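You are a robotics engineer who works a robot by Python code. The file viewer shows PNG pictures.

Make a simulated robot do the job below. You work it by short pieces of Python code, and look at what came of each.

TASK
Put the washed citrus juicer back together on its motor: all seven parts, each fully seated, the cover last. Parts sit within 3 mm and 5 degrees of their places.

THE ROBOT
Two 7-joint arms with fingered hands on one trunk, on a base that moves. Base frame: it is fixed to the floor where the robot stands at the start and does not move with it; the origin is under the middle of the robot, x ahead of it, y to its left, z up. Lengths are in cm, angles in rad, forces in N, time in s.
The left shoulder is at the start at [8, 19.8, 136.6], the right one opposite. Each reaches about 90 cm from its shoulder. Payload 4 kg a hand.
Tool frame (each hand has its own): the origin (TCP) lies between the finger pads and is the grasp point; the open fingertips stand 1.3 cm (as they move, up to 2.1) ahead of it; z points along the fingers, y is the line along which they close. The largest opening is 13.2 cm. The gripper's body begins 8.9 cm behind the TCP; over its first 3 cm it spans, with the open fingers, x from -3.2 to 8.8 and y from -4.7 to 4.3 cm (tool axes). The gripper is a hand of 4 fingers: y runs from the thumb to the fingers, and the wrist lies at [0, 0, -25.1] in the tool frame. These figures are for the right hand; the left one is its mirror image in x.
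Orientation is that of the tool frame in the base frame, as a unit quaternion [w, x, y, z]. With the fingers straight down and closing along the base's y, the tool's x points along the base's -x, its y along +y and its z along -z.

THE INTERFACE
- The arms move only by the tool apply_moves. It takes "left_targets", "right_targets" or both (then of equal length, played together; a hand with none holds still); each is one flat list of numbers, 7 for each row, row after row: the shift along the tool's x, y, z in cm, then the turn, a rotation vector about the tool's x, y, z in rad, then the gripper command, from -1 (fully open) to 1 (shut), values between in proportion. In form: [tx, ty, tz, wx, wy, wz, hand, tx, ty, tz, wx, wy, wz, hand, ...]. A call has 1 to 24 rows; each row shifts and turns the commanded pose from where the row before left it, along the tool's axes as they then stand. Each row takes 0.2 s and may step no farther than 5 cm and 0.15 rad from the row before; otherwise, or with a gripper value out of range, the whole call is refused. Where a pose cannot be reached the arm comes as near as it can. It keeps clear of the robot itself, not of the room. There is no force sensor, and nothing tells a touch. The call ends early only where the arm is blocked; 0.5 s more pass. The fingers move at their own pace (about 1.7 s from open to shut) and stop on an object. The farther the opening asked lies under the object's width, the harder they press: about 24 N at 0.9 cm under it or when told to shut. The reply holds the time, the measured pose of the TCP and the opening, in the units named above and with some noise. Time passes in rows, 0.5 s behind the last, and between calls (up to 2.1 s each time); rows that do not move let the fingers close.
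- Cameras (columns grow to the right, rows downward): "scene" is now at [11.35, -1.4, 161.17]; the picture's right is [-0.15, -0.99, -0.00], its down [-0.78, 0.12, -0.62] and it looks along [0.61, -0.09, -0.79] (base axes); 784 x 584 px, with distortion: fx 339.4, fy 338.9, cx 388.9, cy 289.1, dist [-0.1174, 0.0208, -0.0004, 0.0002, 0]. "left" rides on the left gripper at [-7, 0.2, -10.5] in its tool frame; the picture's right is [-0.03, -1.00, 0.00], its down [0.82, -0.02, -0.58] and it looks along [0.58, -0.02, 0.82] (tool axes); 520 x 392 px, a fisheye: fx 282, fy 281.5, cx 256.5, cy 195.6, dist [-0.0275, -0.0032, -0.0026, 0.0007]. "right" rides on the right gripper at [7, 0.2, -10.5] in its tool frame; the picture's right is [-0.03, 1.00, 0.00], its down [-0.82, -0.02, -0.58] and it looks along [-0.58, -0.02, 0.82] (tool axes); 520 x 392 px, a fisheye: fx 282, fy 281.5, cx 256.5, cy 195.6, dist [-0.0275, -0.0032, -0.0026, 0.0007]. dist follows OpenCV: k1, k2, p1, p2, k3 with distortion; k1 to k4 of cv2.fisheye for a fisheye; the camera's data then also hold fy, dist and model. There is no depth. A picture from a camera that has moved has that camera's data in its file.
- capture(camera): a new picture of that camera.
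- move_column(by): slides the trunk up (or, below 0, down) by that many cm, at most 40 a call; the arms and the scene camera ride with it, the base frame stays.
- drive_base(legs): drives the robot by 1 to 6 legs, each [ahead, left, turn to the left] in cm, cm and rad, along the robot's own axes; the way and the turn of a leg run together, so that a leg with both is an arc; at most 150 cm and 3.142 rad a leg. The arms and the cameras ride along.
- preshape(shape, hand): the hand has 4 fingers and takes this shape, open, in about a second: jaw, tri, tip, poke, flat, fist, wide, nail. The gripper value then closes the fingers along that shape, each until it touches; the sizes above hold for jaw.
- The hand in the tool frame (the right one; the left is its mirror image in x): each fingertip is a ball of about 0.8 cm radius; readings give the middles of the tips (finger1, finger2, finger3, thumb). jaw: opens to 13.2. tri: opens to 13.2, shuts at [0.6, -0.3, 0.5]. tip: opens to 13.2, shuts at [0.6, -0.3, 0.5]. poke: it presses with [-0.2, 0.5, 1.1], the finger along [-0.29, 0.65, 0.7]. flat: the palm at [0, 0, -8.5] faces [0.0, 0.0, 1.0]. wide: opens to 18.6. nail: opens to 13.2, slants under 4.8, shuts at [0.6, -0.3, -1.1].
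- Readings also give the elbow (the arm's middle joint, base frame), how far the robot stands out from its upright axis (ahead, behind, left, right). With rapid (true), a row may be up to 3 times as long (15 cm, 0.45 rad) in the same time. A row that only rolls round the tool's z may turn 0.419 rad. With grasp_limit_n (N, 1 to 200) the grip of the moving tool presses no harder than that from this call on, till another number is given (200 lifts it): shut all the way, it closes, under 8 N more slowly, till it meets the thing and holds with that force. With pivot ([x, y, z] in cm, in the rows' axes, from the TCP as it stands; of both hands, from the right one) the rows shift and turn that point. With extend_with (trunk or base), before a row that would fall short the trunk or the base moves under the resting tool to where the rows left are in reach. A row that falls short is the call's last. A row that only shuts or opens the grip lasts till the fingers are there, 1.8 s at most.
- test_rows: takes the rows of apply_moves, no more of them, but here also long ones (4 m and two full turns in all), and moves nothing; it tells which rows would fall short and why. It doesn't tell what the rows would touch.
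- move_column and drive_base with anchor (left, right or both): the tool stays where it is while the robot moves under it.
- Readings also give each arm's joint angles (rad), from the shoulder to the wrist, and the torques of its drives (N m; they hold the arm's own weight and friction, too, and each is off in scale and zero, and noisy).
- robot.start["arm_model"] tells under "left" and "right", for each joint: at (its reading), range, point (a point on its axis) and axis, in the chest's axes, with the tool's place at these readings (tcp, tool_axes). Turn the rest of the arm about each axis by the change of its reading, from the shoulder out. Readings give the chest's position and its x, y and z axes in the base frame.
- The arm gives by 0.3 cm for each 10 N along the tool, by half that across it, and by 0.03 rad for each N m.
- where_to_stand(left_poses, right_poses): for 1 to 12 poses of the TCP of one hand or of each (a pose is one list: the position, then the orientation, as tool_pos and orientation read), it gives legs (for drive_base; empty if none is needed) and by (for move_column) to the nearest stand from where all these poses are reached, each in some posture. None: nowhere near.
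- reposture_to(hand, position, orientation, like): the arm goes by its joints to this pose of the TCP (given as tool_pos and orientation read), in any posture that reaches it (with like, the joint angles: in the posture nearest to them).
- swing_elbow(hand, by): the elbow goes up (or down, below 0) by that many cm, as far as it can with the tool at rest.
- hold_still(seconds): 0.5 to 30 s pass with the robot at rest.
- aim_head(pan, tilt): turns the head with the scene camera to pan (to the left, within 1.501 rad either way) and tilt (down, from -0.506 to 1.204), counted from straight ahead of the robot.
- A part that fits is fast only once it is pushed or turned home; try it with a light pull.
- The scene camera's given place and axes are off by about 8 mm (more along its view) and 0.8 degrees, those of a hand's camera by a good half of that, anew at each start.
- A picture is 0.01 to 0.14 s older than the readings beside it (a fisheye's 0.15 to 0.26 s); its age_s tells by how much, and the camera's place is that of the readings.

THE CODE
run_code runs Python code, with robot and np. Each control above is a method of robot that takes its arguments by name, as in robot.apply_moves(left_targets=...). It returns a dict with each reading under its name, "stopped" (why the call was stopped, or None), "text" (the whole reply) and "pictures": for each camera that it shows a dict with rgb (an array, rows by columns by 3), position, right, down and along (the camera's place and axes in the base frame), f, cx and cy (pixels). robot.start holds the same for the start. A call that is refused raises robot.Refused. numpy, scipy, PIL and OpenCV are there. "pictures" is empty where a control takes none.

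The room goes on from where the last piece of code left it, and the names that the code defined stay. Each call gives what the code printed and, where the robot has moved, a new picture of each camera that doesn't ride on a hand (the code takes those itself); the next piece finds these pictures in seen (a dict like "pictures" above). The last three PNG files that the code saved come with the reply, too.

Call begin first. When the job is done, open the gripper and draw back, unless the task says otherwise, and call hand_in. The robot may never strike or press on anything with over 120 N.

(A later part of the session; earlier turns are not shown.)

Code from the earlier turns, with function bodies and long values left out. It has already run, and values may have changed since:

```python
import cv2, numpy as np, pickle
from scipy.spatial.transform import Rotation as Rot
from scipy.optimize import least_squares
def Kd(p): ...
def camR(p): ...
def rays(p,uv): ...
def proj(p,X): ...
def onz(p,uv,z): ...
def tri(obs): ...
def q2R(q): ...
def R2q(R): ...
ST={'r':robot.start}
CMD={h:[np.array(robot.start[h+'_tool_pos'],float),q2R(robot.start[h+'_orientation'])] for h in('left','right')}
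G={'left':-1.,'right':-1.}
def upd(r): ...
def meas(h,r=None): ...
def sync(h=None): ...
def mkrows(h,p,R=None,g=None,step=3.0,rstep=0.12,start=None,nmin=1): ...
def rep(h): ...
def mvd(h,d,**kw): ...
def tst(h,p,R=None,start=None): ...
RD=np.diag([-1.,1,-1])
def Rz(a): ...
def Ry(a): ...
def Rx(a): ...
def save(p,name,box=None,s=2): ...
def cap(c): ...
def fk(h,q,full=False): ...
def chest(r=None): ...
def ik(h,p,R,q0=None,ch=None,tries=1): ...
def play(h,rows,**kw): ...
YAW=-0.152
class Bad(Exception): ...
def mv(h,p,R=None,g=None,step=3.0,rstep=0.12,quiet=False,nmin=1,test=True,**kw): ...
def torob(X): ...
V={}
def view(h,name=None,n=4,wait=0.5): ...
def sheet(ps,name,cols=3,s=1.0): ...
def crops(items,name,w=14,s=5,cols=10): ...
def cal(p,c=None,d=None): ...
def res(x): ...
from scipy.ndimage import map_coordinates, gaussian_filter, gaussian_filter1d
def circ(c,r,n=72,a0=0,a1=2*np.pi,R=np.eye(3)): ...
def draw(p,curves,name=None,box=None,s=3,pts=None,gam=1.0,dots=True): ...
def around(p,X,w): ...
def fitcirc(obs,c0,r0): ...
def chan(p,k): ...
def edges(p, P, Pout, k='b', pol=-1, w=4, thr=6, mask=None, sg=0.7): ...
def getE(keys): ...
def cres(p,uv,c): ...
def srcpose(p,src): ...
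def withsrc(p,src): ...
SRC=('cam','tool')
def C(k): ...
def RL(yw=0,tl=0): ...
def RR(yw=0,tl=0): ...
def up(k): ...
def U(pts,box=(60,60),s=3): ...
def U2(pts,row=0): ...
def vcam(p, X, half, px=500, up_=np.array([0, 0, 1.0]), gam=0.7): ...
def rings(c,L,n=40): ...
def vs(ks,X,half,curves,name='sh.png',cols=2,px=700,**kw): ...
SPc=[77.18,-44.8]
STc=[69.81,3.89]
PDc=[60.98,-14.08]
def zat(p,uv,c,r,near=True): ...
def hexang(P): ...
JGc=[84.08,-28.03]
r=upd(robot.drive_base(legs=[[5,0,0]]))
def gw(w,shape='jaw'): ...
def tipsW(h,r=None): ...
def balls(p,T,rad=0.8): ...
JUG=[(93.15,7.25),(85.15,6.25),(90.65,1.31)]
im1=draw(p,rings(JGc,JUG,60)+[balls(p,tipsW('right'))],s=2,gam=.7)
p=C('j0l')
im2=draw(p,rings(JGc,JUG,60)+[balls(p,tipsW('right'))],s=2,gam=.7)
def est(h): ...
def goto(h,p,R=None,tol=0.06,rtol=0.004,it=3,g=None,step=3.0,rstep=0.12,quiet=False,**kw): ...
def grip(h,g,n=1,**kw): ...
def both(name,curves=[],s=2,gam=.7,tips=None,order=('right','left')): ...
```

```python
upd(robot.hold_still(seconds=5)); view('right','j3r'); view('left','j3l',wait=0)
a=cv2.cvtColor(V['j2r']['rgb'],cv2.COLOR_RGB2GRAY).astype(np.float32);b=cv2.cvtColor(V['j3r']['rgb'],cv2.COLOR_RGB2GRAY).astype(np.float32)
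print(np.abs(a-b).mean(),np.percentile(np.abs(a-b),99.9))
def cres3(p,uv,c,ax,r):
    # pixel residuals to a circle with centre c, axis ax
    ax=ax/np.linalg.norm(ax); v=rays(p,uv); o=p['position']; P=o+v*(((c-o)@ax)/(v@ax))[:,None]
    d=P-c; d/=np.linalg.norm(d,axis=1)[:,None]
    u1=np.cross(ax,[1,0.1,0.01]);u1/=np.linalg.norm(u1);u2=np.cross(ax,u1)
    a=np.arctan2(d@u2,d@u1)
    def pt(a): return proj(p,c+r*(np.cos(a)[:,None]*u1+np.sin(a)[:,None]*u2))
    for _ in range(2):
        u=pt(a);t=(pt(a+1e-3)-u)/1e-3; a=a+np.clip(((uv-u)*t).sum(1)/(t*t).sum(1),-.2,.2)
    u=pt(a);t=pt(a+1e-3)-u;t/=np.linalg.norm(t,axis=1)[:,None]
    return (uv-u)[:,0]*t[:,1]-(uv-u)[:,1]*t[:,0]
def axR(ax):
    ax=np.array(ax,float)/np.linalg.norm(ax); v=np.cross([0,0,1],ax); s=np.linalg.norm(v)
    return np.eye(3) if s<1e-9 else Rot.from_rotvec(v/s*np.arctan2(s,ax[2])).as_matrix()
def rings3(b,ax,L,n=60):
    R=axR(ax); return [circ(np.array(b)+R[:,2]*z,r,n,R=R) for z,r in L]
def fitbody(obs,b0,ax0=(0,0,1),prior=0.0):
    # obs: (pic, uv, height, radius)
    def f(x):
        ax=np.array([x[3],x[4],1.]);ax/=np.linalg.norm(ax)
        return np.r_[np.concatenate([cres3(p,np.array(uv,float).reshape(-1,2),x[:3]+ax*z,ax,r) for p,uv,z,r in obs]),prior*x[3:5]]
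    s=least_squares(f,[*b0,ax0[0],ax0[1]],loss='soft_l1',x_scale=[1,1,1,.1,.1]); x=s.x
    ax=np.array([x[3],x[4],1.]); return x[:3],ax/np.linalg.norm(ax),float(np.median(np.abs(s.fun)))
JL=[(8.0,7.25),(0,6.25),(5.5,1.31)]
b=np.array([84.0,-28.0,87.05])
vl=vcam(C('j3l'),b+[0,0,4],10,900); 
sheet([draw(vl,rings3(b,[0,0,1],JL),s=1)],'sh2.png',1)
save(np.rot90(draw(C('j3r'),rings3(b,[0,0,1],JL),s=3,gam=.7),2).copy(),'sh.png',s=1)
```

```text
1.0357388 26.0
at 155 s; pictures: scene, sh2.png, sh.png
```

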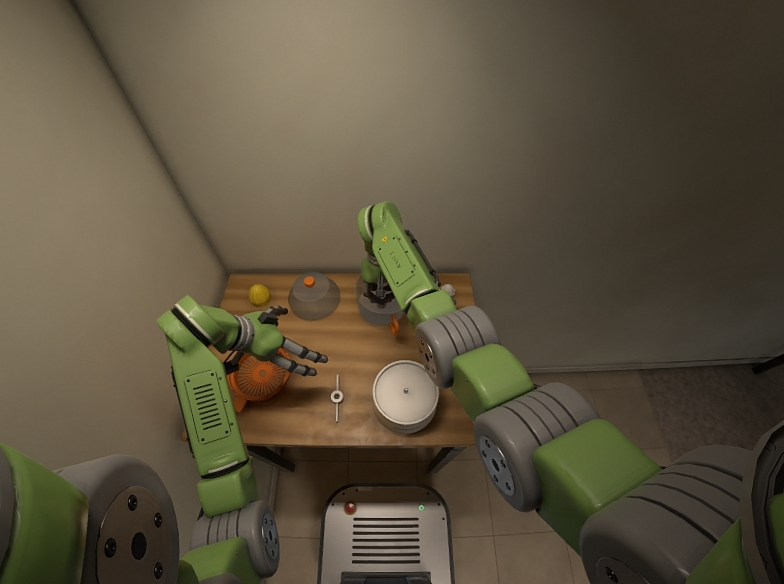

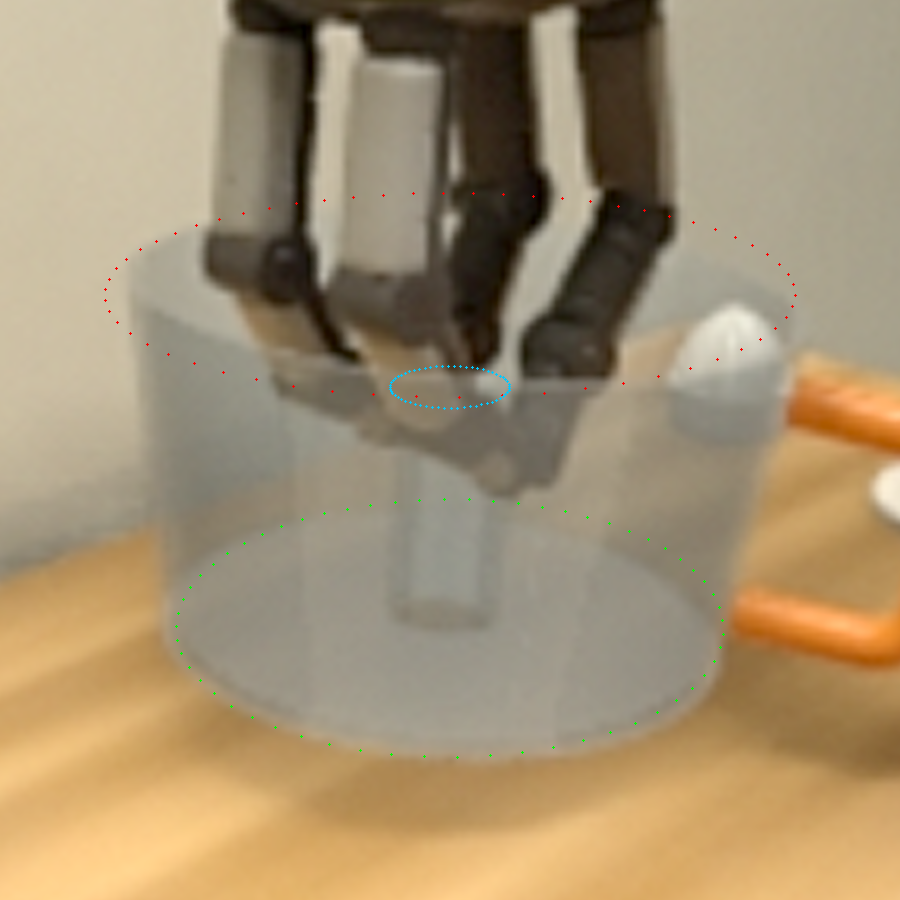

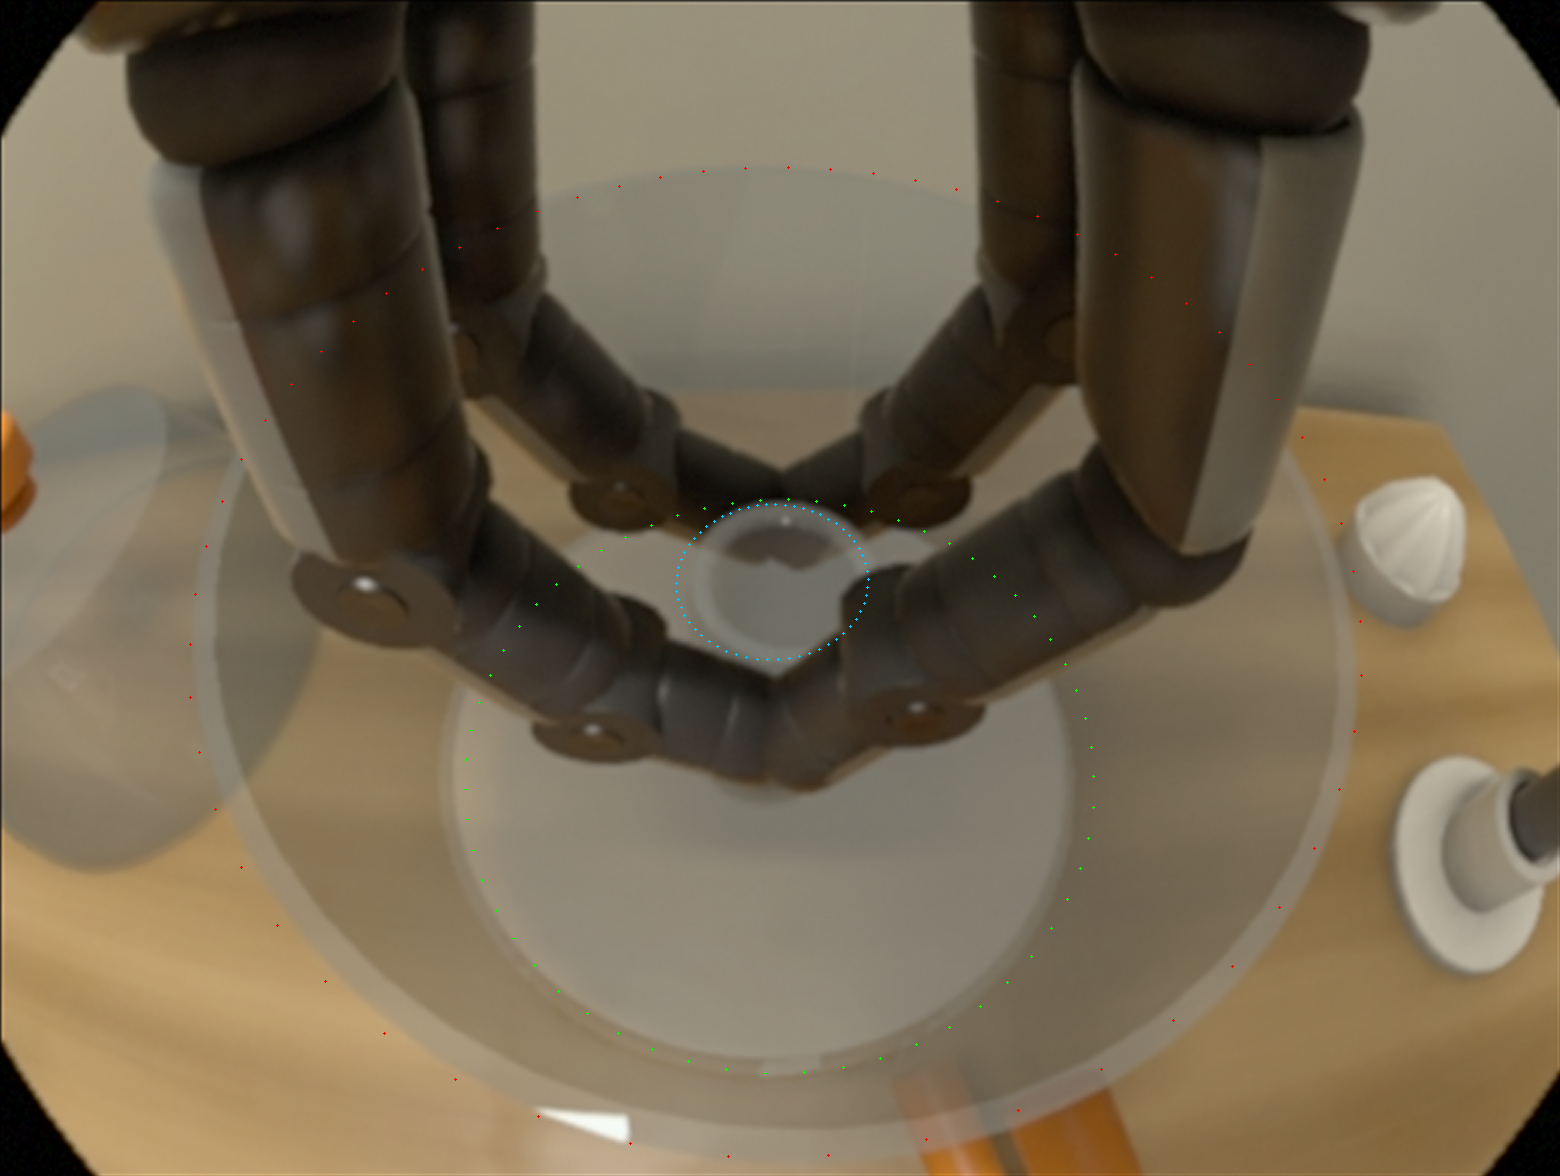

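```python
def UD(pts,s=3): 
    a=np.array(pts,float).reshape(-1,2); return np.c_[(520*s-1-a[:,0])/s,(392*s-1-a[:,1])/s]
p=C('j3r')
b,ax,e=fitbody([(p,UD([(195,640),(240,460),(1357,680),(1290,450),(770,1162),(770,165)]),8,7.25),(p,UD([(440,770),(1075,780),(780,1075)]),0,6.25),(vl,[(128,280),(793,318),(450,373)],8,7.25),(vl,[(165,620),(725,630),(450,752)],0,6.25)],b)
print(b,ax,e)
def autofit(ps,b,ax,L,w=3,it=3,thr=1.5,k='v',prior=0.0,maskf=None,N=90,verbose=False):
    for i in range(it):
        obs=[]
        for p in ps:
            m=cv2.dilate((gaussian_filter(p['rgb'].mean(2),1)<(maskf or 0)).astype(np.uint8),np.ones((5,5)))>0
            for l in L:
                z,r=l[:2]; pol=l[2] if len(l)>2 else 0; kk=l[3] if len(l)>3 else k
                e=edges(p,rings3(b,ax,[(z,r)],N)[0],rings3(b,ax,[(z,r+.1)],N)[0],kk,pol,w,thr,m)
                if len(e)>3: obs.append((p,e,z,r))
        b,ax,e=fitbody(obs,b,ax/ax[2],prior)
    if verbose: print([len(o[1]) for o in obs])
    return b,ax,e,obs
JF=[(8.0,7.25,-1,'b'),(0,6.25,-1,'b')]
for k in ('j1','j2','j3'):
    bb,aa,e,obs=autofit([C(k+'r'),C(k+'l')],b-([0,0,1.8] if k=='j1' else np.zeros(3)),ax,JF,maskf=50,verbose=True); print(k,bb,np.round(aa,3).tolist(),e)
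d=np.abs(V['j2r']['rgb'].astype(int)-V['j3r']['rgb']).clip(0,25)*10
sheet([np.rot90(d.astype(np.uint8),2).copy(),np.rot90(draw(p,rings3(bb,aa,JL),s=1,gam=.7),2).copy()],'sh.png',2,1.5)
```

```text
[ 84.01 -27.75  86.99] [-0.02 -0.08  1.  ] 0.7331170919437353
[42, 50, 20, 19]
j1 [ 84.25 -28.27  85.38] [-0.032, 0.008, 0.999] 0.4772976046318772
[42, 28, 14, 40]
j2 [ 84.1  -27.8   87.02] [-0.03, -0.061, 0.998] 0.7901713965843042
[41, 36, 17, 43]
j3 [ 84.06 -27.76  86.91] [-0.029, -0.071, 0.997] 0.6775421832446079
at 155 s; pictures: sh.png
```

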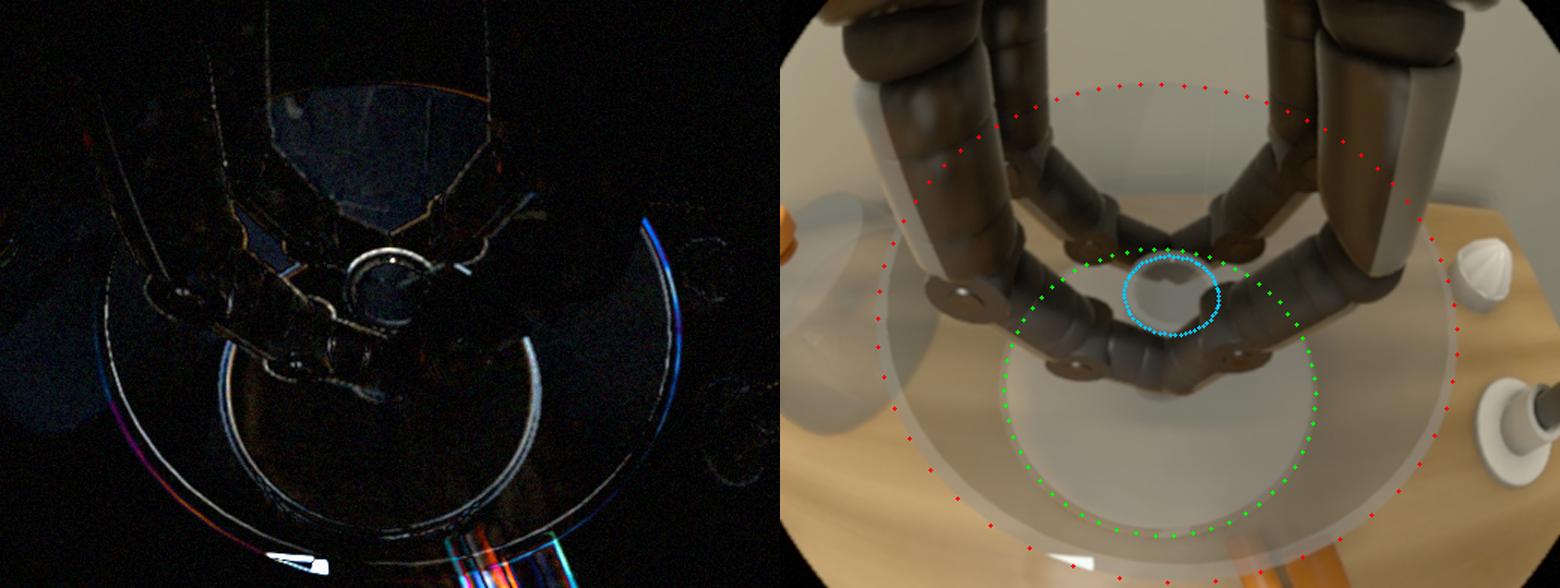

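```python
def inhand(h,b,ax,T=None):
    P,R=T or est(h); return R.T@(b-P),R.T@ax
def handfor(h,bl,al,b,Rref,ax=np.array([0,0,1.])):
    a=Rref@al; v=np.cross(a,ax); s=np.linalg.norm(v)
    R=(Rot.from_rotvec(v/s*np.arctan2(s,a@ax)).as_matrix() if s>1e-9 else np.eye(3))@Rref
    return np.array(b)-R@bl,R
MOc=[58.07,-29.42]
bl,al=inhand('right',bb,aa,C('j3r')['T']); print(bl,al)
print(tst('left',[60,-13,101],RL(-1.4,0.4)))
Pt,Rt=handfor('right',bl,al,MOc+[94.6],RR(0,0)); print(Pt,tst('right',Pt,Rt,start=(np.array([84,-28,99.5]),RR(0,0))))
mv('left',[60,-13,101],RL(-1.4,0.4))
mv('right',[84,-28,99.6],RR(0,0),step=2)
mv('right',Pt,Rt,step=2.5)
view('right','j4r',n=2);view('left','j4l',n=2,wait=0)
P,R=C('j4r')['T']
b4,a4_,e,obs=autofit([C('j4r')],P+R@bl,R@al,JF,maskf=50,verbose=True,w=4); print(b4,np.round(a4_,3).tolist(),e,inhand('right',b4,a4_,(P,R)))
cv=rings3(b4,a4_,JL)+rings(MOc,[(92.7,7.12)])
sheet([np.rot90(draw(C(k),cv,s=2,gam=.7),2).copy() for k in ('j4r','j4l')],'sh.png',1)
```

```text
[0.01 0.15 4.83] [ 0.01 -0.07 -1.  ]
every row is in reach
left fingertips at the last pose, as now bent (base frame): [[52.3, -11.6, 100.0], [52.3, -14.9, 101.4], [67.1, -14.7, 101.5], [67.1, -11.4, 100.1]]
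[ 58.18 -29.23  99.42] every row is in reach
right fingertips at the last pose, as now bent (base frame): [[56.4, -28.9, 91.5], [60.0, -29.4, 91.6], [59.9, -30.1, 91.5], [56.1, -29.4, 91.6]]
left t 156.5 pos [ 59.72 -12.95 101.12] err [-0.28  0.05  0.12] roterr [-0.003, -0.004, -0.004] w 13.19 q [0.075, -0.737, 0.991, 1.801, 2.517, 2.599, -0.778]
right t 157.7 pos [ 83.86 -28.12  99.75] err [-0.14 -0.12  0.15] roterr [0.004, -0.0, -0.002] w 0.03 q [-0.367, 0.614, 0.461, 0.674, 2.386, 2.173, 1.178]
right t 160.6 pos [ 58.17 -29.31  99.38] err [-0.01 -0.08 -0.04] roterr [0.002, 0.003, 0.002] w 0.03 q [-0.543, -0.565, 1.159, 1.351, 1.984, 2.642, 0.988]
[47, 46]
[ 58.23 -29.55  94.61] [-0.032, -0.027, 0.999] 0.7150479373347585 (array([-0.23,  0.27,  4.81]), array([ 0.04, -0.1 , -0.99]))
at 161 s; pictures: scene, sh.png
```

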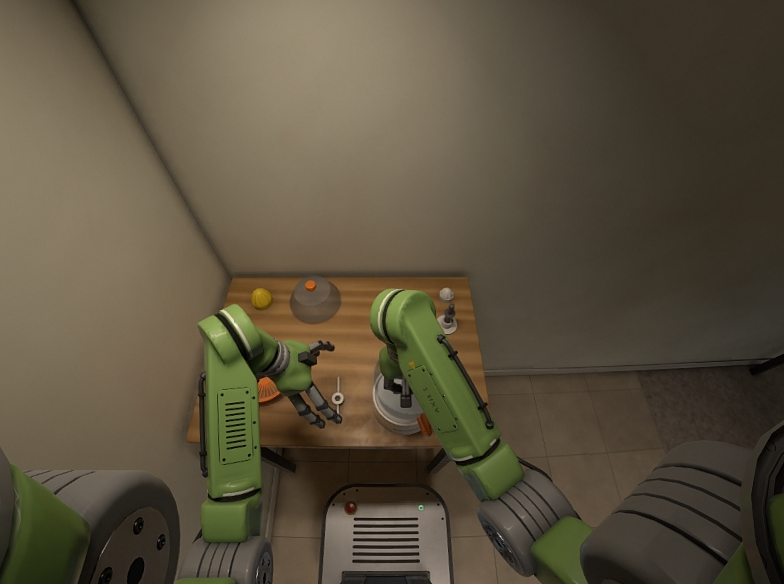

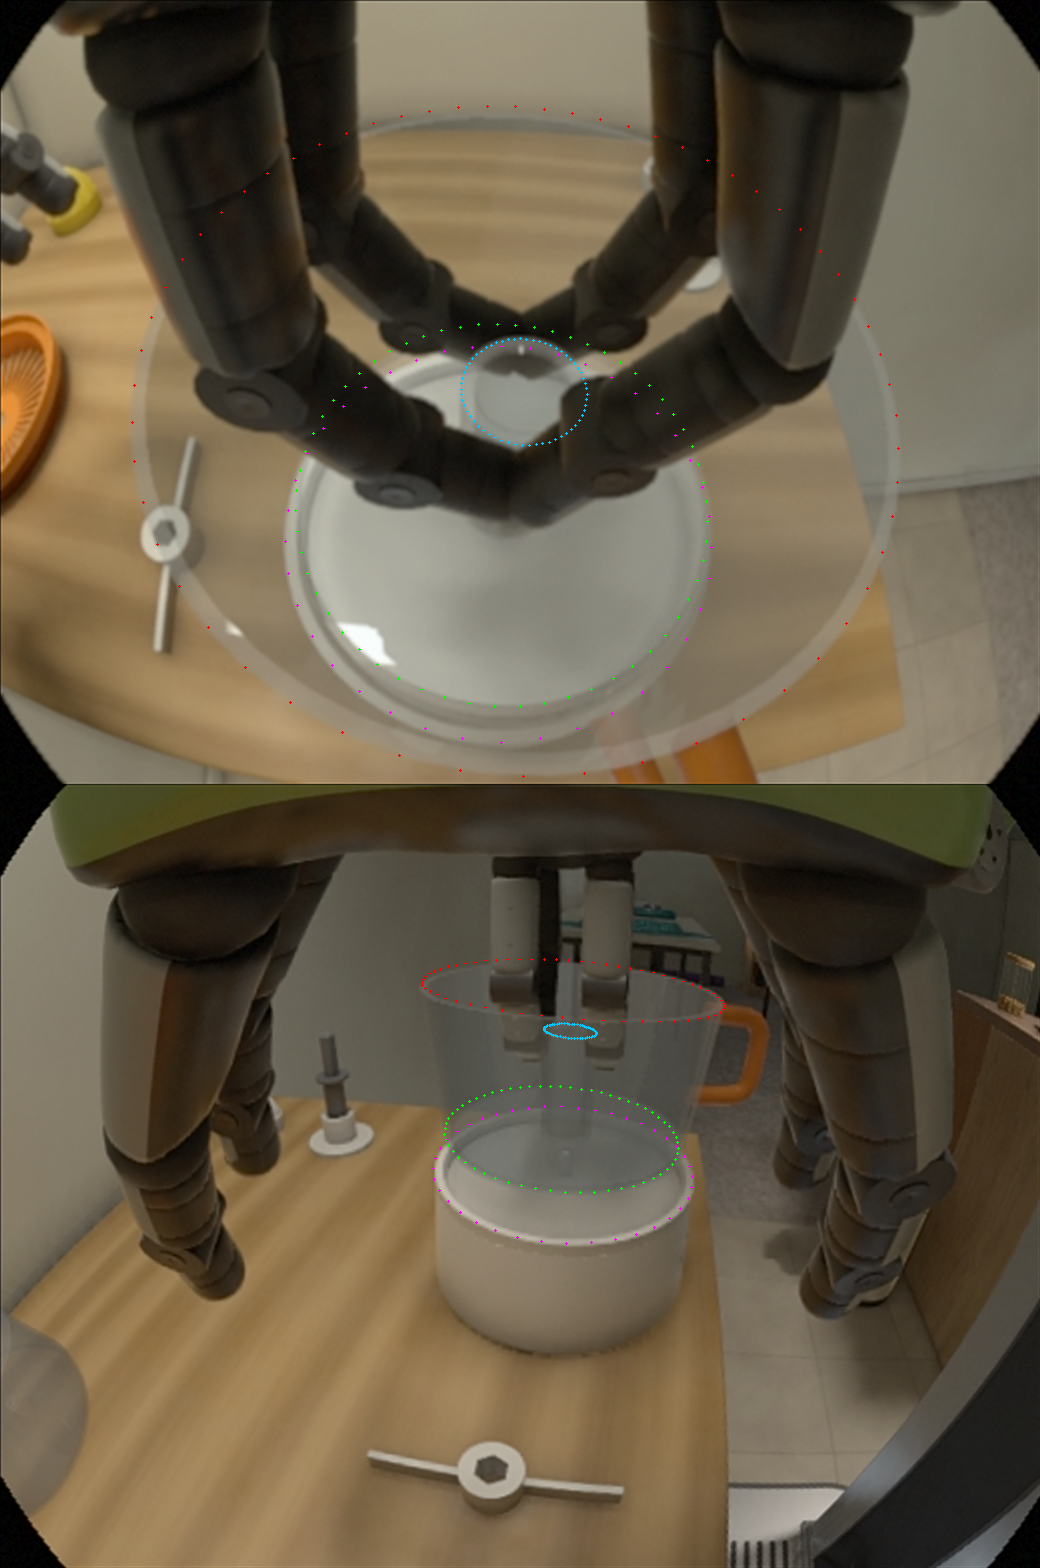

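```python
p=C('j4r');q=C('j4l')
vl=vcam(q,[58.07,-29.42,97],10,1000)
man=[(p,UD([(132,420),(160,315),(899,440),(500,116),(400,127),(620,128),(525,776),(860,310)],2),8,7.25),(p,UD([(708,520),(500,716)],2),0,6.25)]
b5,a5,e,obs=autofit([q],b4,a4_,[(8.0,7.25,0,'v')],w=2,verbose=True,it=1)
b5,a5,e=fitbody(man+obs,b4); print(b5,np.round(a5,3).tolist(),e)
save(draw(vl,rings3(b5,a5,JL)+rings(MOc,[(92.7,7.12)]),s=1),'sh.png',s=1)
```

```text
[67]
[ 58.04 -29.57  94.54] [-0.015, -0.032, 0.999] 0.2905640821679411
at 161 s; pictures: sh.png
```

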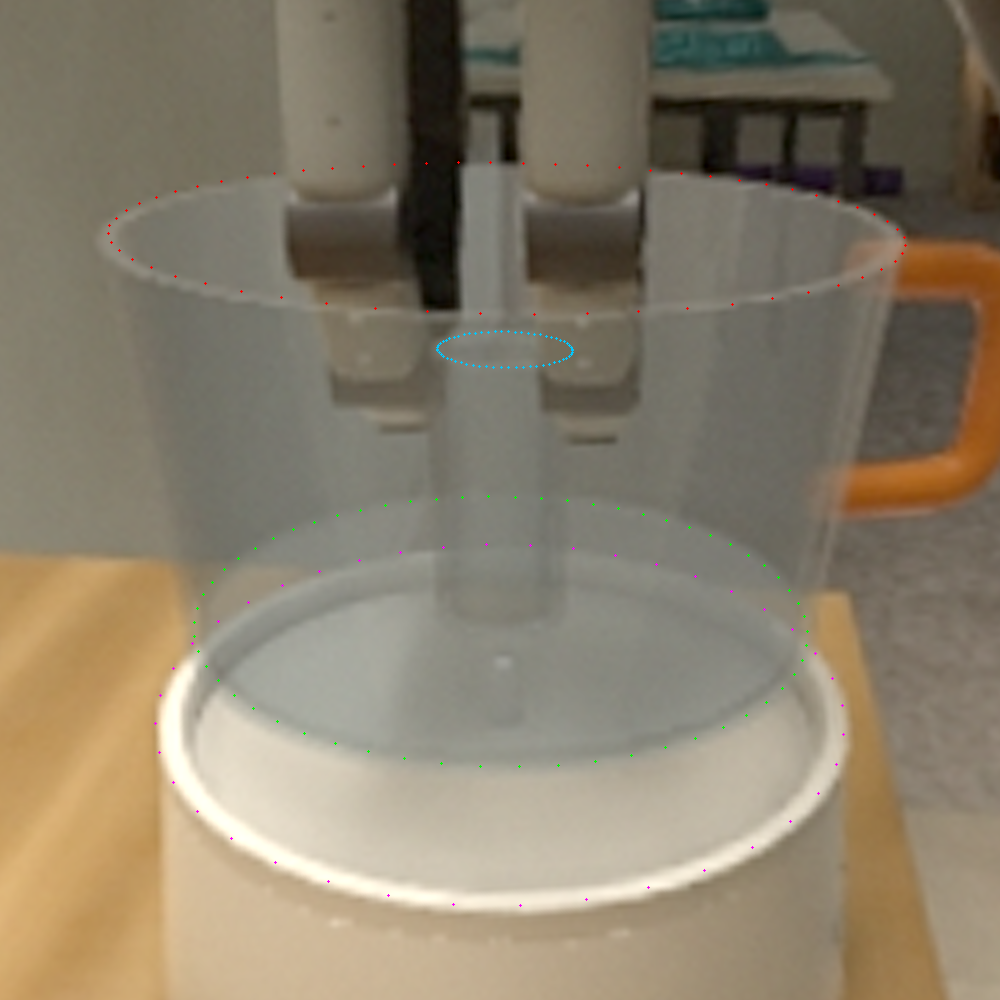

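```python
T=C('j4r')['T']; bl,al=inhand('right',b5,a5,T); CMD['right']=list(T)
Pt,Rt=handfor('right',bl,al,MOc+[93.6],T[1]); mv('right',Pt,Rt,step=0.5)
mvd('right',[0,0,-1.6],step=0.3)
view('right','j5r',n=2,wait=0);view('left','j5l',n=2,wait=0)
vl=vcam(C('j5l'),[58.07,-29.42,96],10,1000)
save(draw(vl,rings3(MOc+[92.0],[0,0,1],JL)+rings(MOc,[(92.7,7.12)]),s=1),'sh.png',s=1)
save(np.rot90(draw(C('j5r'),rings3(MOc+[92.0],[0,0,1],JL)+rings(MOc,[(92.7,7.12)]),s=2,gam=.7),2).copy(),'sh2.png',s=1)
```

```text
right t 162.0 pos [ 58.26 -29.21  98.53] err [ 0.06 -0.06  0.05] roterr [0.005, 0.002, 0.002] w 0.03 q [-0.564, -0.534, 1.141, 1.309, 1.963, 2.642, 1.002]
right t 163.6 pos [ 58.16 -29.14  96.98] err [-0.04  0.01  0.1 ] roterr [0.005, 0.002, 0.002] w 0.03 q [-0.565, -0.506, 1.059, 1.34, 2.011, 2.587, 1.051]
at 164 s; pictures: scene, sh.png, sh2.png
```

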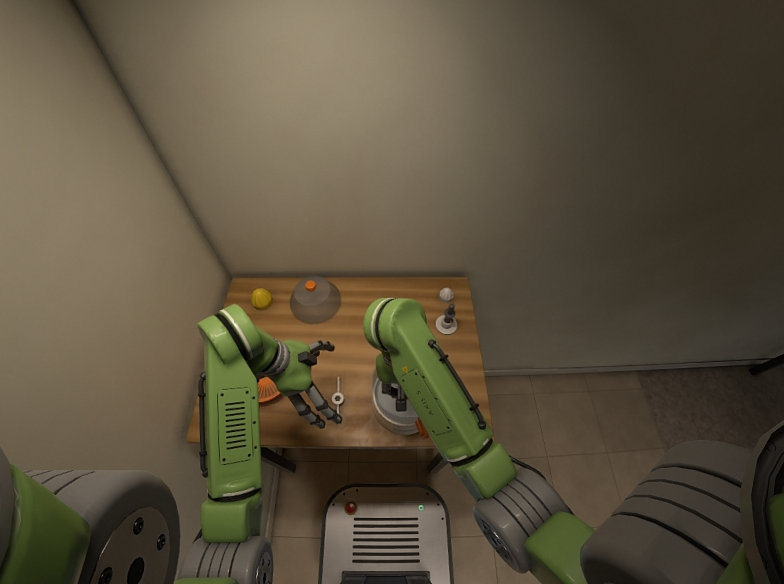

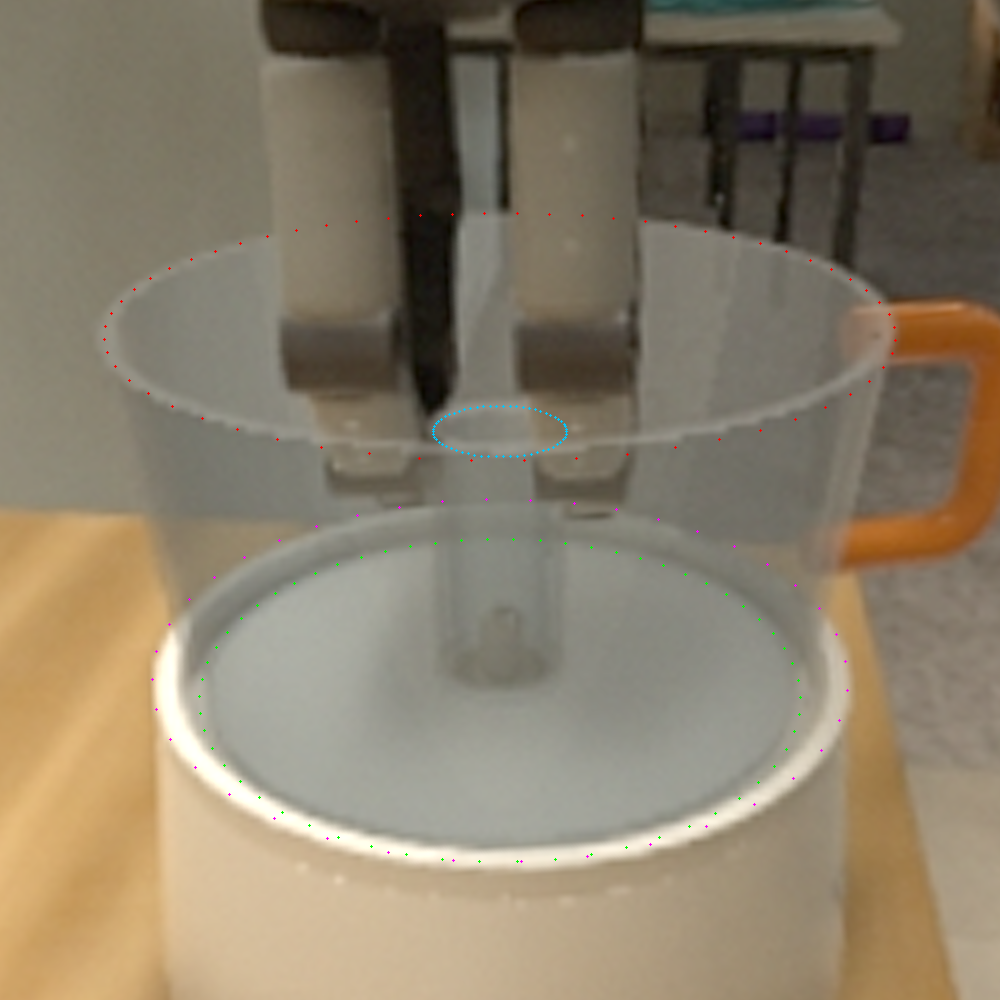

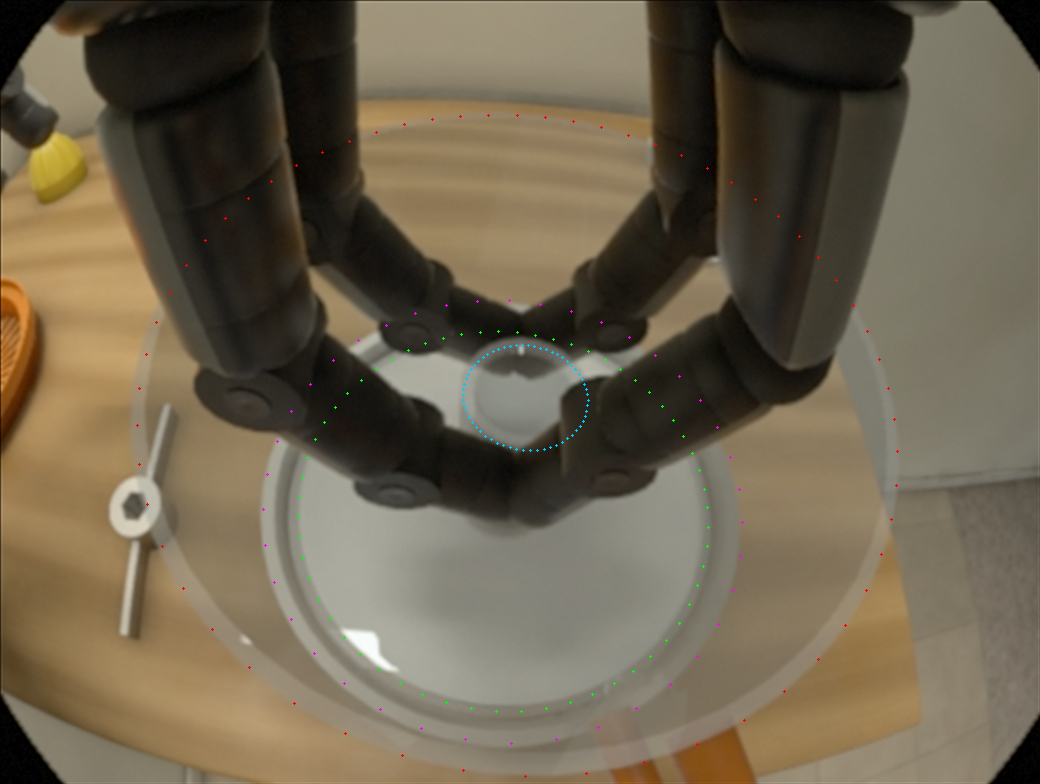

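```python
mvd('right',[0,0,-0.15])
grip('right',gw(3.4),6)
mvd('right',[0,0,8],step=1.5)
view('right','j6r');view('left','j6l',wait=0)
b6,a6,e,obs=autofit([C('j6r'),C('j6l')],np.array(MOc+[92.0]),np.array([0,0,1.]),[(8.0,7.25,-1,'b'),(5.5,1.31,-1,'b')],w=3,verbose=True,maskf=40); print(b6,np.round(a6,3).tolist(),e)
vv=vs(['j6r','j6l'],MOc+[96],10,rings3(MOc+[92.0],[0,0,1],JL)+rings(MOc,[(92.7,7.12)]),px=780)
```

```text
right t 164.0 pos [ 58.15 -29.09  96.93] err [-0.05  0.06  0.2 ] roterr [0.002, -0.002, -0.0] w 0.03 q [-0.567, -0.504, 1.056, 1.342, 2.012, 2.583, 1.054]
right w 3.14 [[1.79, 2.44, 0.59], [-1.79, 2.5, 0.55], [-1.81, -2.5, 0.53], [1.94, -2.5, 0.58]]
right t 168.6 pos [ 58.3  -29.12 104.86] err [0.1  0.03 0.13] roterr [0.002, -0.0, 0.002] w 3.14 q [-0.564, -0.66, 1.499, 1.136, 1.805, 2.82, 0.838]
[60, 73, 55, 87]
[ 58.02 -29.58  92.  ] [-0.002, 0.018, 1.0] 0.3189069162033516
at 169 s; pictures: scene, sh.png
```

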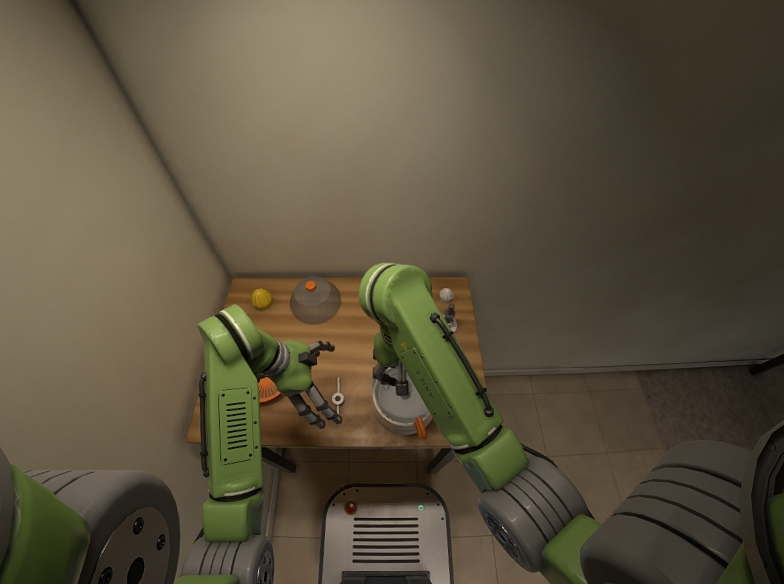

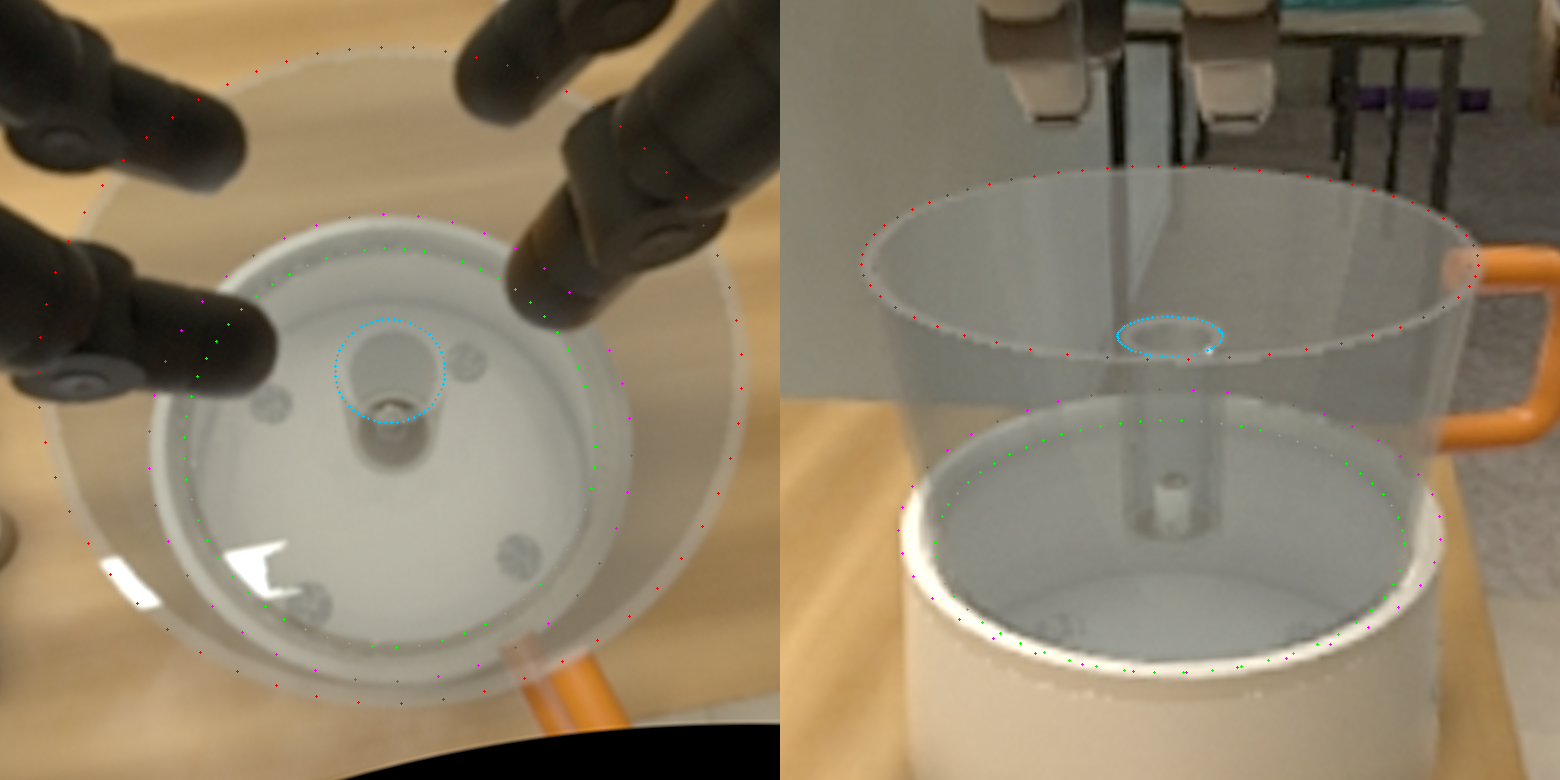

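```python
mv('right',[68,-38,106],RR(0,0))
RS=RD.copy()
goto('right',[82.5,-44.8,99.5],RS,it=1)
view('right','s0',n=6)
goto('right',[78.98,-44.8,98],RS,it=2)
view('right','s1',n=6)
mv('left',[70,-14,103],RL(-1.1,0.4))
mv('left',[76,-28,98],RL(-1.3,0.55))
view('left','s1l',n=6)
def hexc(c,z,r,a,n=8,R=np.eye(3)):
    vs_=[np.array([r*np.cos(np.radians(a+60*i)),r*np.sin(np.radians(a+60*i)),0]) for i in range(7)]
    return np.array([vs_[i]+(vs_[i+1]-vs_[i])*t/n for i in range(6) for t in range(n)])@R.T+np.array([c[0],c[1],z])
vv=vs(['s0','s1'],SPc+[93.5],2.5,[hexc(SPc,94.9,0.69,0,3)]+rings(SPc,[(91.5,1.45)]),up_=np.array([1.,0,0]))
vv2=vs(['s1l'],SPc+[91],6,[hexc(SPc,94.9,0.69,0,3)]+rings(SPc,[(91.5,1.45),(85.53,2.96)]),name='sh2.png',cols=1,px=900)
```

```text
right t 170.7 pos [ 67.76 -38.11 105.98] err [-0.24 -0.11 -0.02] roterr [-0.002, 0.002, -0.0] w 3.14 q [-0.209, -0.353, 1.379, 0.972, 2.023, 2.662, 0.658]
right goto 1 pos [ 82.81 -44.44  99.81] err [0.31 0.36 0.31] rot [-0.001, 0.001, -0.004] w 3.14 q [-0.08, 0.436, 0.698, 0.599, 2.393, 2.152, 0.754]
right goto 2 pos [ 79.2  -44.79  97.93] err [ 0.22  0.01 -0.07] rot [0.004, -0.001, 0.001] w 3.14 q [-0.066, 0.244, 0.799, 0.71, 2.377, 2.185, 0.714]
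left t 175.9 pos [ 69.62 -14.   103.26] err [-0.38  0.    0.26] roterr [-0.002, -0.0, 0.003] w 13.19 q [0.047, -0.36, 0.794, 1.693, 2.559, 2.485, -0.372]
Traceback (most recent call last):
  File "code36", line 9, in <module>
    mv('left',[76,-28,98],RL(-1.3,0.55))
    ~~^^^^^^^^^^^^^^^^^^^^^^^^^^^^^^^^^^
  File "code9", line 7, in mv
    if 'every row is in reach' not in t: raise Bad(t)
                                         ^^^^^^^^^^^^
Bad: left hand would fall short: row 1 (row 1: joint 5 at its end (1 is at the shoulder); short by 2.2 cm and 0.035 rad; another posture of the arm reaches the last pose; with extend_with the robot looks for a place from which the rows are in reach)
left fingertips at the last pose, as now bent (base frame): [[68.2, -27.6, 96.9], [68.5, -30.6, 98.7], [83.2, -28.9, 98.8], [82.9, -25.8, 96.9]]
at 176 s; pictures: scene
```

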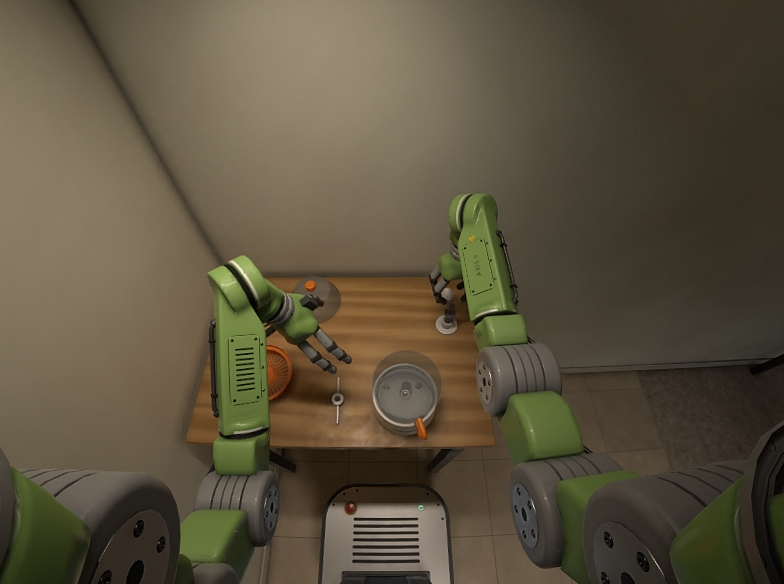

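```python
OBJ={'mot':[MOc,7.4,100.0],'sp':[SPc,1.5,95.2],'stand':[SPc,3,88],'small':[[86.67,-47.29],1.9,88.7],'cover':[[90.35,-9.85],7.3,91.5],'knob':[[90.35,-9.85],1.5,94],'yel':[[92.9,5.4],2.8,91],'str':[STc,7.7,88.2],'pad':[PDc,5.7,87],'handle':[[48.8,-31.5],2.5,99.5]}
def handpts(h,P,R):
    pts=[];sx=1 if h=='right' else -1
    for t in ST['r'][h+'_fingertips']:
        s=np.sign(t[1]) if abs(t[1])>.05 else 1;y=abs(t[1])
        ch=np.array([[t[0],s*3.2,-8.5],[t[0],s*(4.5+(y-1)*.27),-4.3],[t[0],s*(3.2+(y-1)*.62),-1.6],t])
        for i in range(3):
            for u in (0,.33,.66): pts.append([*(ch[i]*(1-u)+ch[i+1]*u),1.0])
        pts.append([*t,.8])
    for x in (-2,2):
        for y in (-3,0,3): pts.append([x,y,-10.2,1.8])
    for z in (-14,-18,-22,-26): pts.append([0,0,z,4.2])
    pts.append([8*sx,0,-11.5,2.3]);pts.append([5*sx,0,-12.5,1.5])
    pts=np.array(pts);return P+pts[:,:3]@R.T,pts[:,3]
def clear(h,P,R,ign=()):
    X,r=handpts(h,np.array(P,float),R);out={}
    for n,(c,rad,top) in OBJ.items():
        if n in ign: continue
        dr=np.hypot(X[:,0]-c[0],X[:,1]-c[1])-rad;dz=X[:,2]-top
        out[n]=(np.where((dr>0)|(dz>0),np.hypot(np.maximum(dr,0),np.maximum(dz,0)),np.maximum(dr,dz))-r).min()
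    Xt=(X-[44.98,-48.27,0])@Rz(YAW)
    if 'table' not in ign:
        on=(Xt[:,0]>-4)&(Xt[:,1]>-4)
        if on.any(): out['table']=(X[on,2]-85.15-r[on]).min()
    out['backwall']=(49.5-Xt[:,0]-r).min(); out['leftwall']=(73-Xt[:,1]-r).min()
    o='left' if h=='right' else 'right'
    if 'other' not in ign:
        Y,s=handpts(o,*meas(o)); out['other']=(np.linalg.norm(X[:,None]-Y[None],axis=2)-r[:,None]-s[None]).min()
    k=min(out,key=out.get);return k,round(float(out[k]),2)
def pathclear(h,p,R,ign=()):
    p0,R0_=CMD[h];rv=Rot.from_matrix(R0_.T@R).as_rotvec()
    return min((clear(h,p0+(np.array(p)-p0)*u,R0_@Rot.from_rotvec(rv*u).as_matrix(),ign) for u in np.linspace(0.04,1,25)),key=lambda a:a[1])
def mv(h,p,R=None,g=None,step=3.0,rstep=0.12,quiet=False,nmin=1,test=True,ign=(),margin=1.0,**kw):
    R=CMD[h][1] if R is None else R
    rows=mkrows(h,p,R,g,step,rstep,nmin=nmin)
    if test:
        k,d=pathclear(h,p,R,ign)
        if d<margin: raise Bad('clearance %s %s'%(k,d))
        t=tst(h,p,R)
        if 'every row is in reach' not in t: raise Bad(t)
    r=play(h,rows,**kw)
    if not quiet: rep(h)
    if ST['bad']: raise Bad('stopped')
    return r
def goto(h,p,R=None,tol=0.07,rtol=0.006,it=4,g=None,step=3.0,rstep=0.12,quiet=False,**kw):
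    p=np.array(p,float); R=CMD[h][1] if R is None else R
    for i in range(it+1):
        P,Q=est(h); e=np.linalg.norm(P-p); rv=Rot.from_matrix(Q.T@R).as_rotvec(); er=np.linalg.norm(rv)
        if i==it or (e<tol and er<rtol and (g is None or i>0)): break
        k=1 if e>0.6 else 0.7; kr=1 if er>0.02 else 0.6
        CMD[h]=[P,Q]; mv(h,P+(p-P)*k,Q@Rot.from_rotvec(rv*kr).as_matrix(),g=g,step=step,rstep=rstep,quiet=True,**kw)
    CMD[h]=[P,Q]
    if not quiet: print(h,'goto',i,'pos',P,'err',P-p,'rot',np.round(Rot.from_matrix(Q@R.T).as_rotvec(),3).tolist(),'w',ST['r'][h+'_gripper_width'],'q',ST['r'][h+'_joint angles'])
    return P,Q
mv('left',[78,-29,99],RL(-1.15,0.45))
view('left','s1l',n=6)
def hexc(c,z,r,a,n=8,R=np.eye(3)):
    vs_=[np.array([r*np.cos(np.radians(a+60*i)),r*np.sin(np.radians(a+60*i)),0]) for i in range(7)]
    return np.array([vs_[i]+(vs_[i+1]-vs_[i])*t/n for i in range(6) for t in range(n)])@R.T+np.array([c[0],c[1],z])
vv=vs(['s0','s1'],SPc+[93.5],2.5,[hexc(SPc,94.9,0.69,0,3)]+rings(SPc,[(91.5,1.45)]),up_=np.array([1.,0,0]))
vv2=vs(['s1l'],SPc+[91],6,[hexc(SPc,94.9,0.69,0,3)]+rings(SPc,[(91.5,1.45),(85.53,2.96)]),name='sh2.png',cols=1,px=900)
```

```text
left t 178.2 pos [ 77.81 -28.66  99.4 ] err [-0.19  0.34  0.4 ] roterr [-0.002, -0.002, 0.002] w 13.19 q [-0.241, 0.098, 0.492, 1.365, 2.81, 2.032, 0.068]
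at 179 s; pictures: scene, sh.png, sh2.png
```

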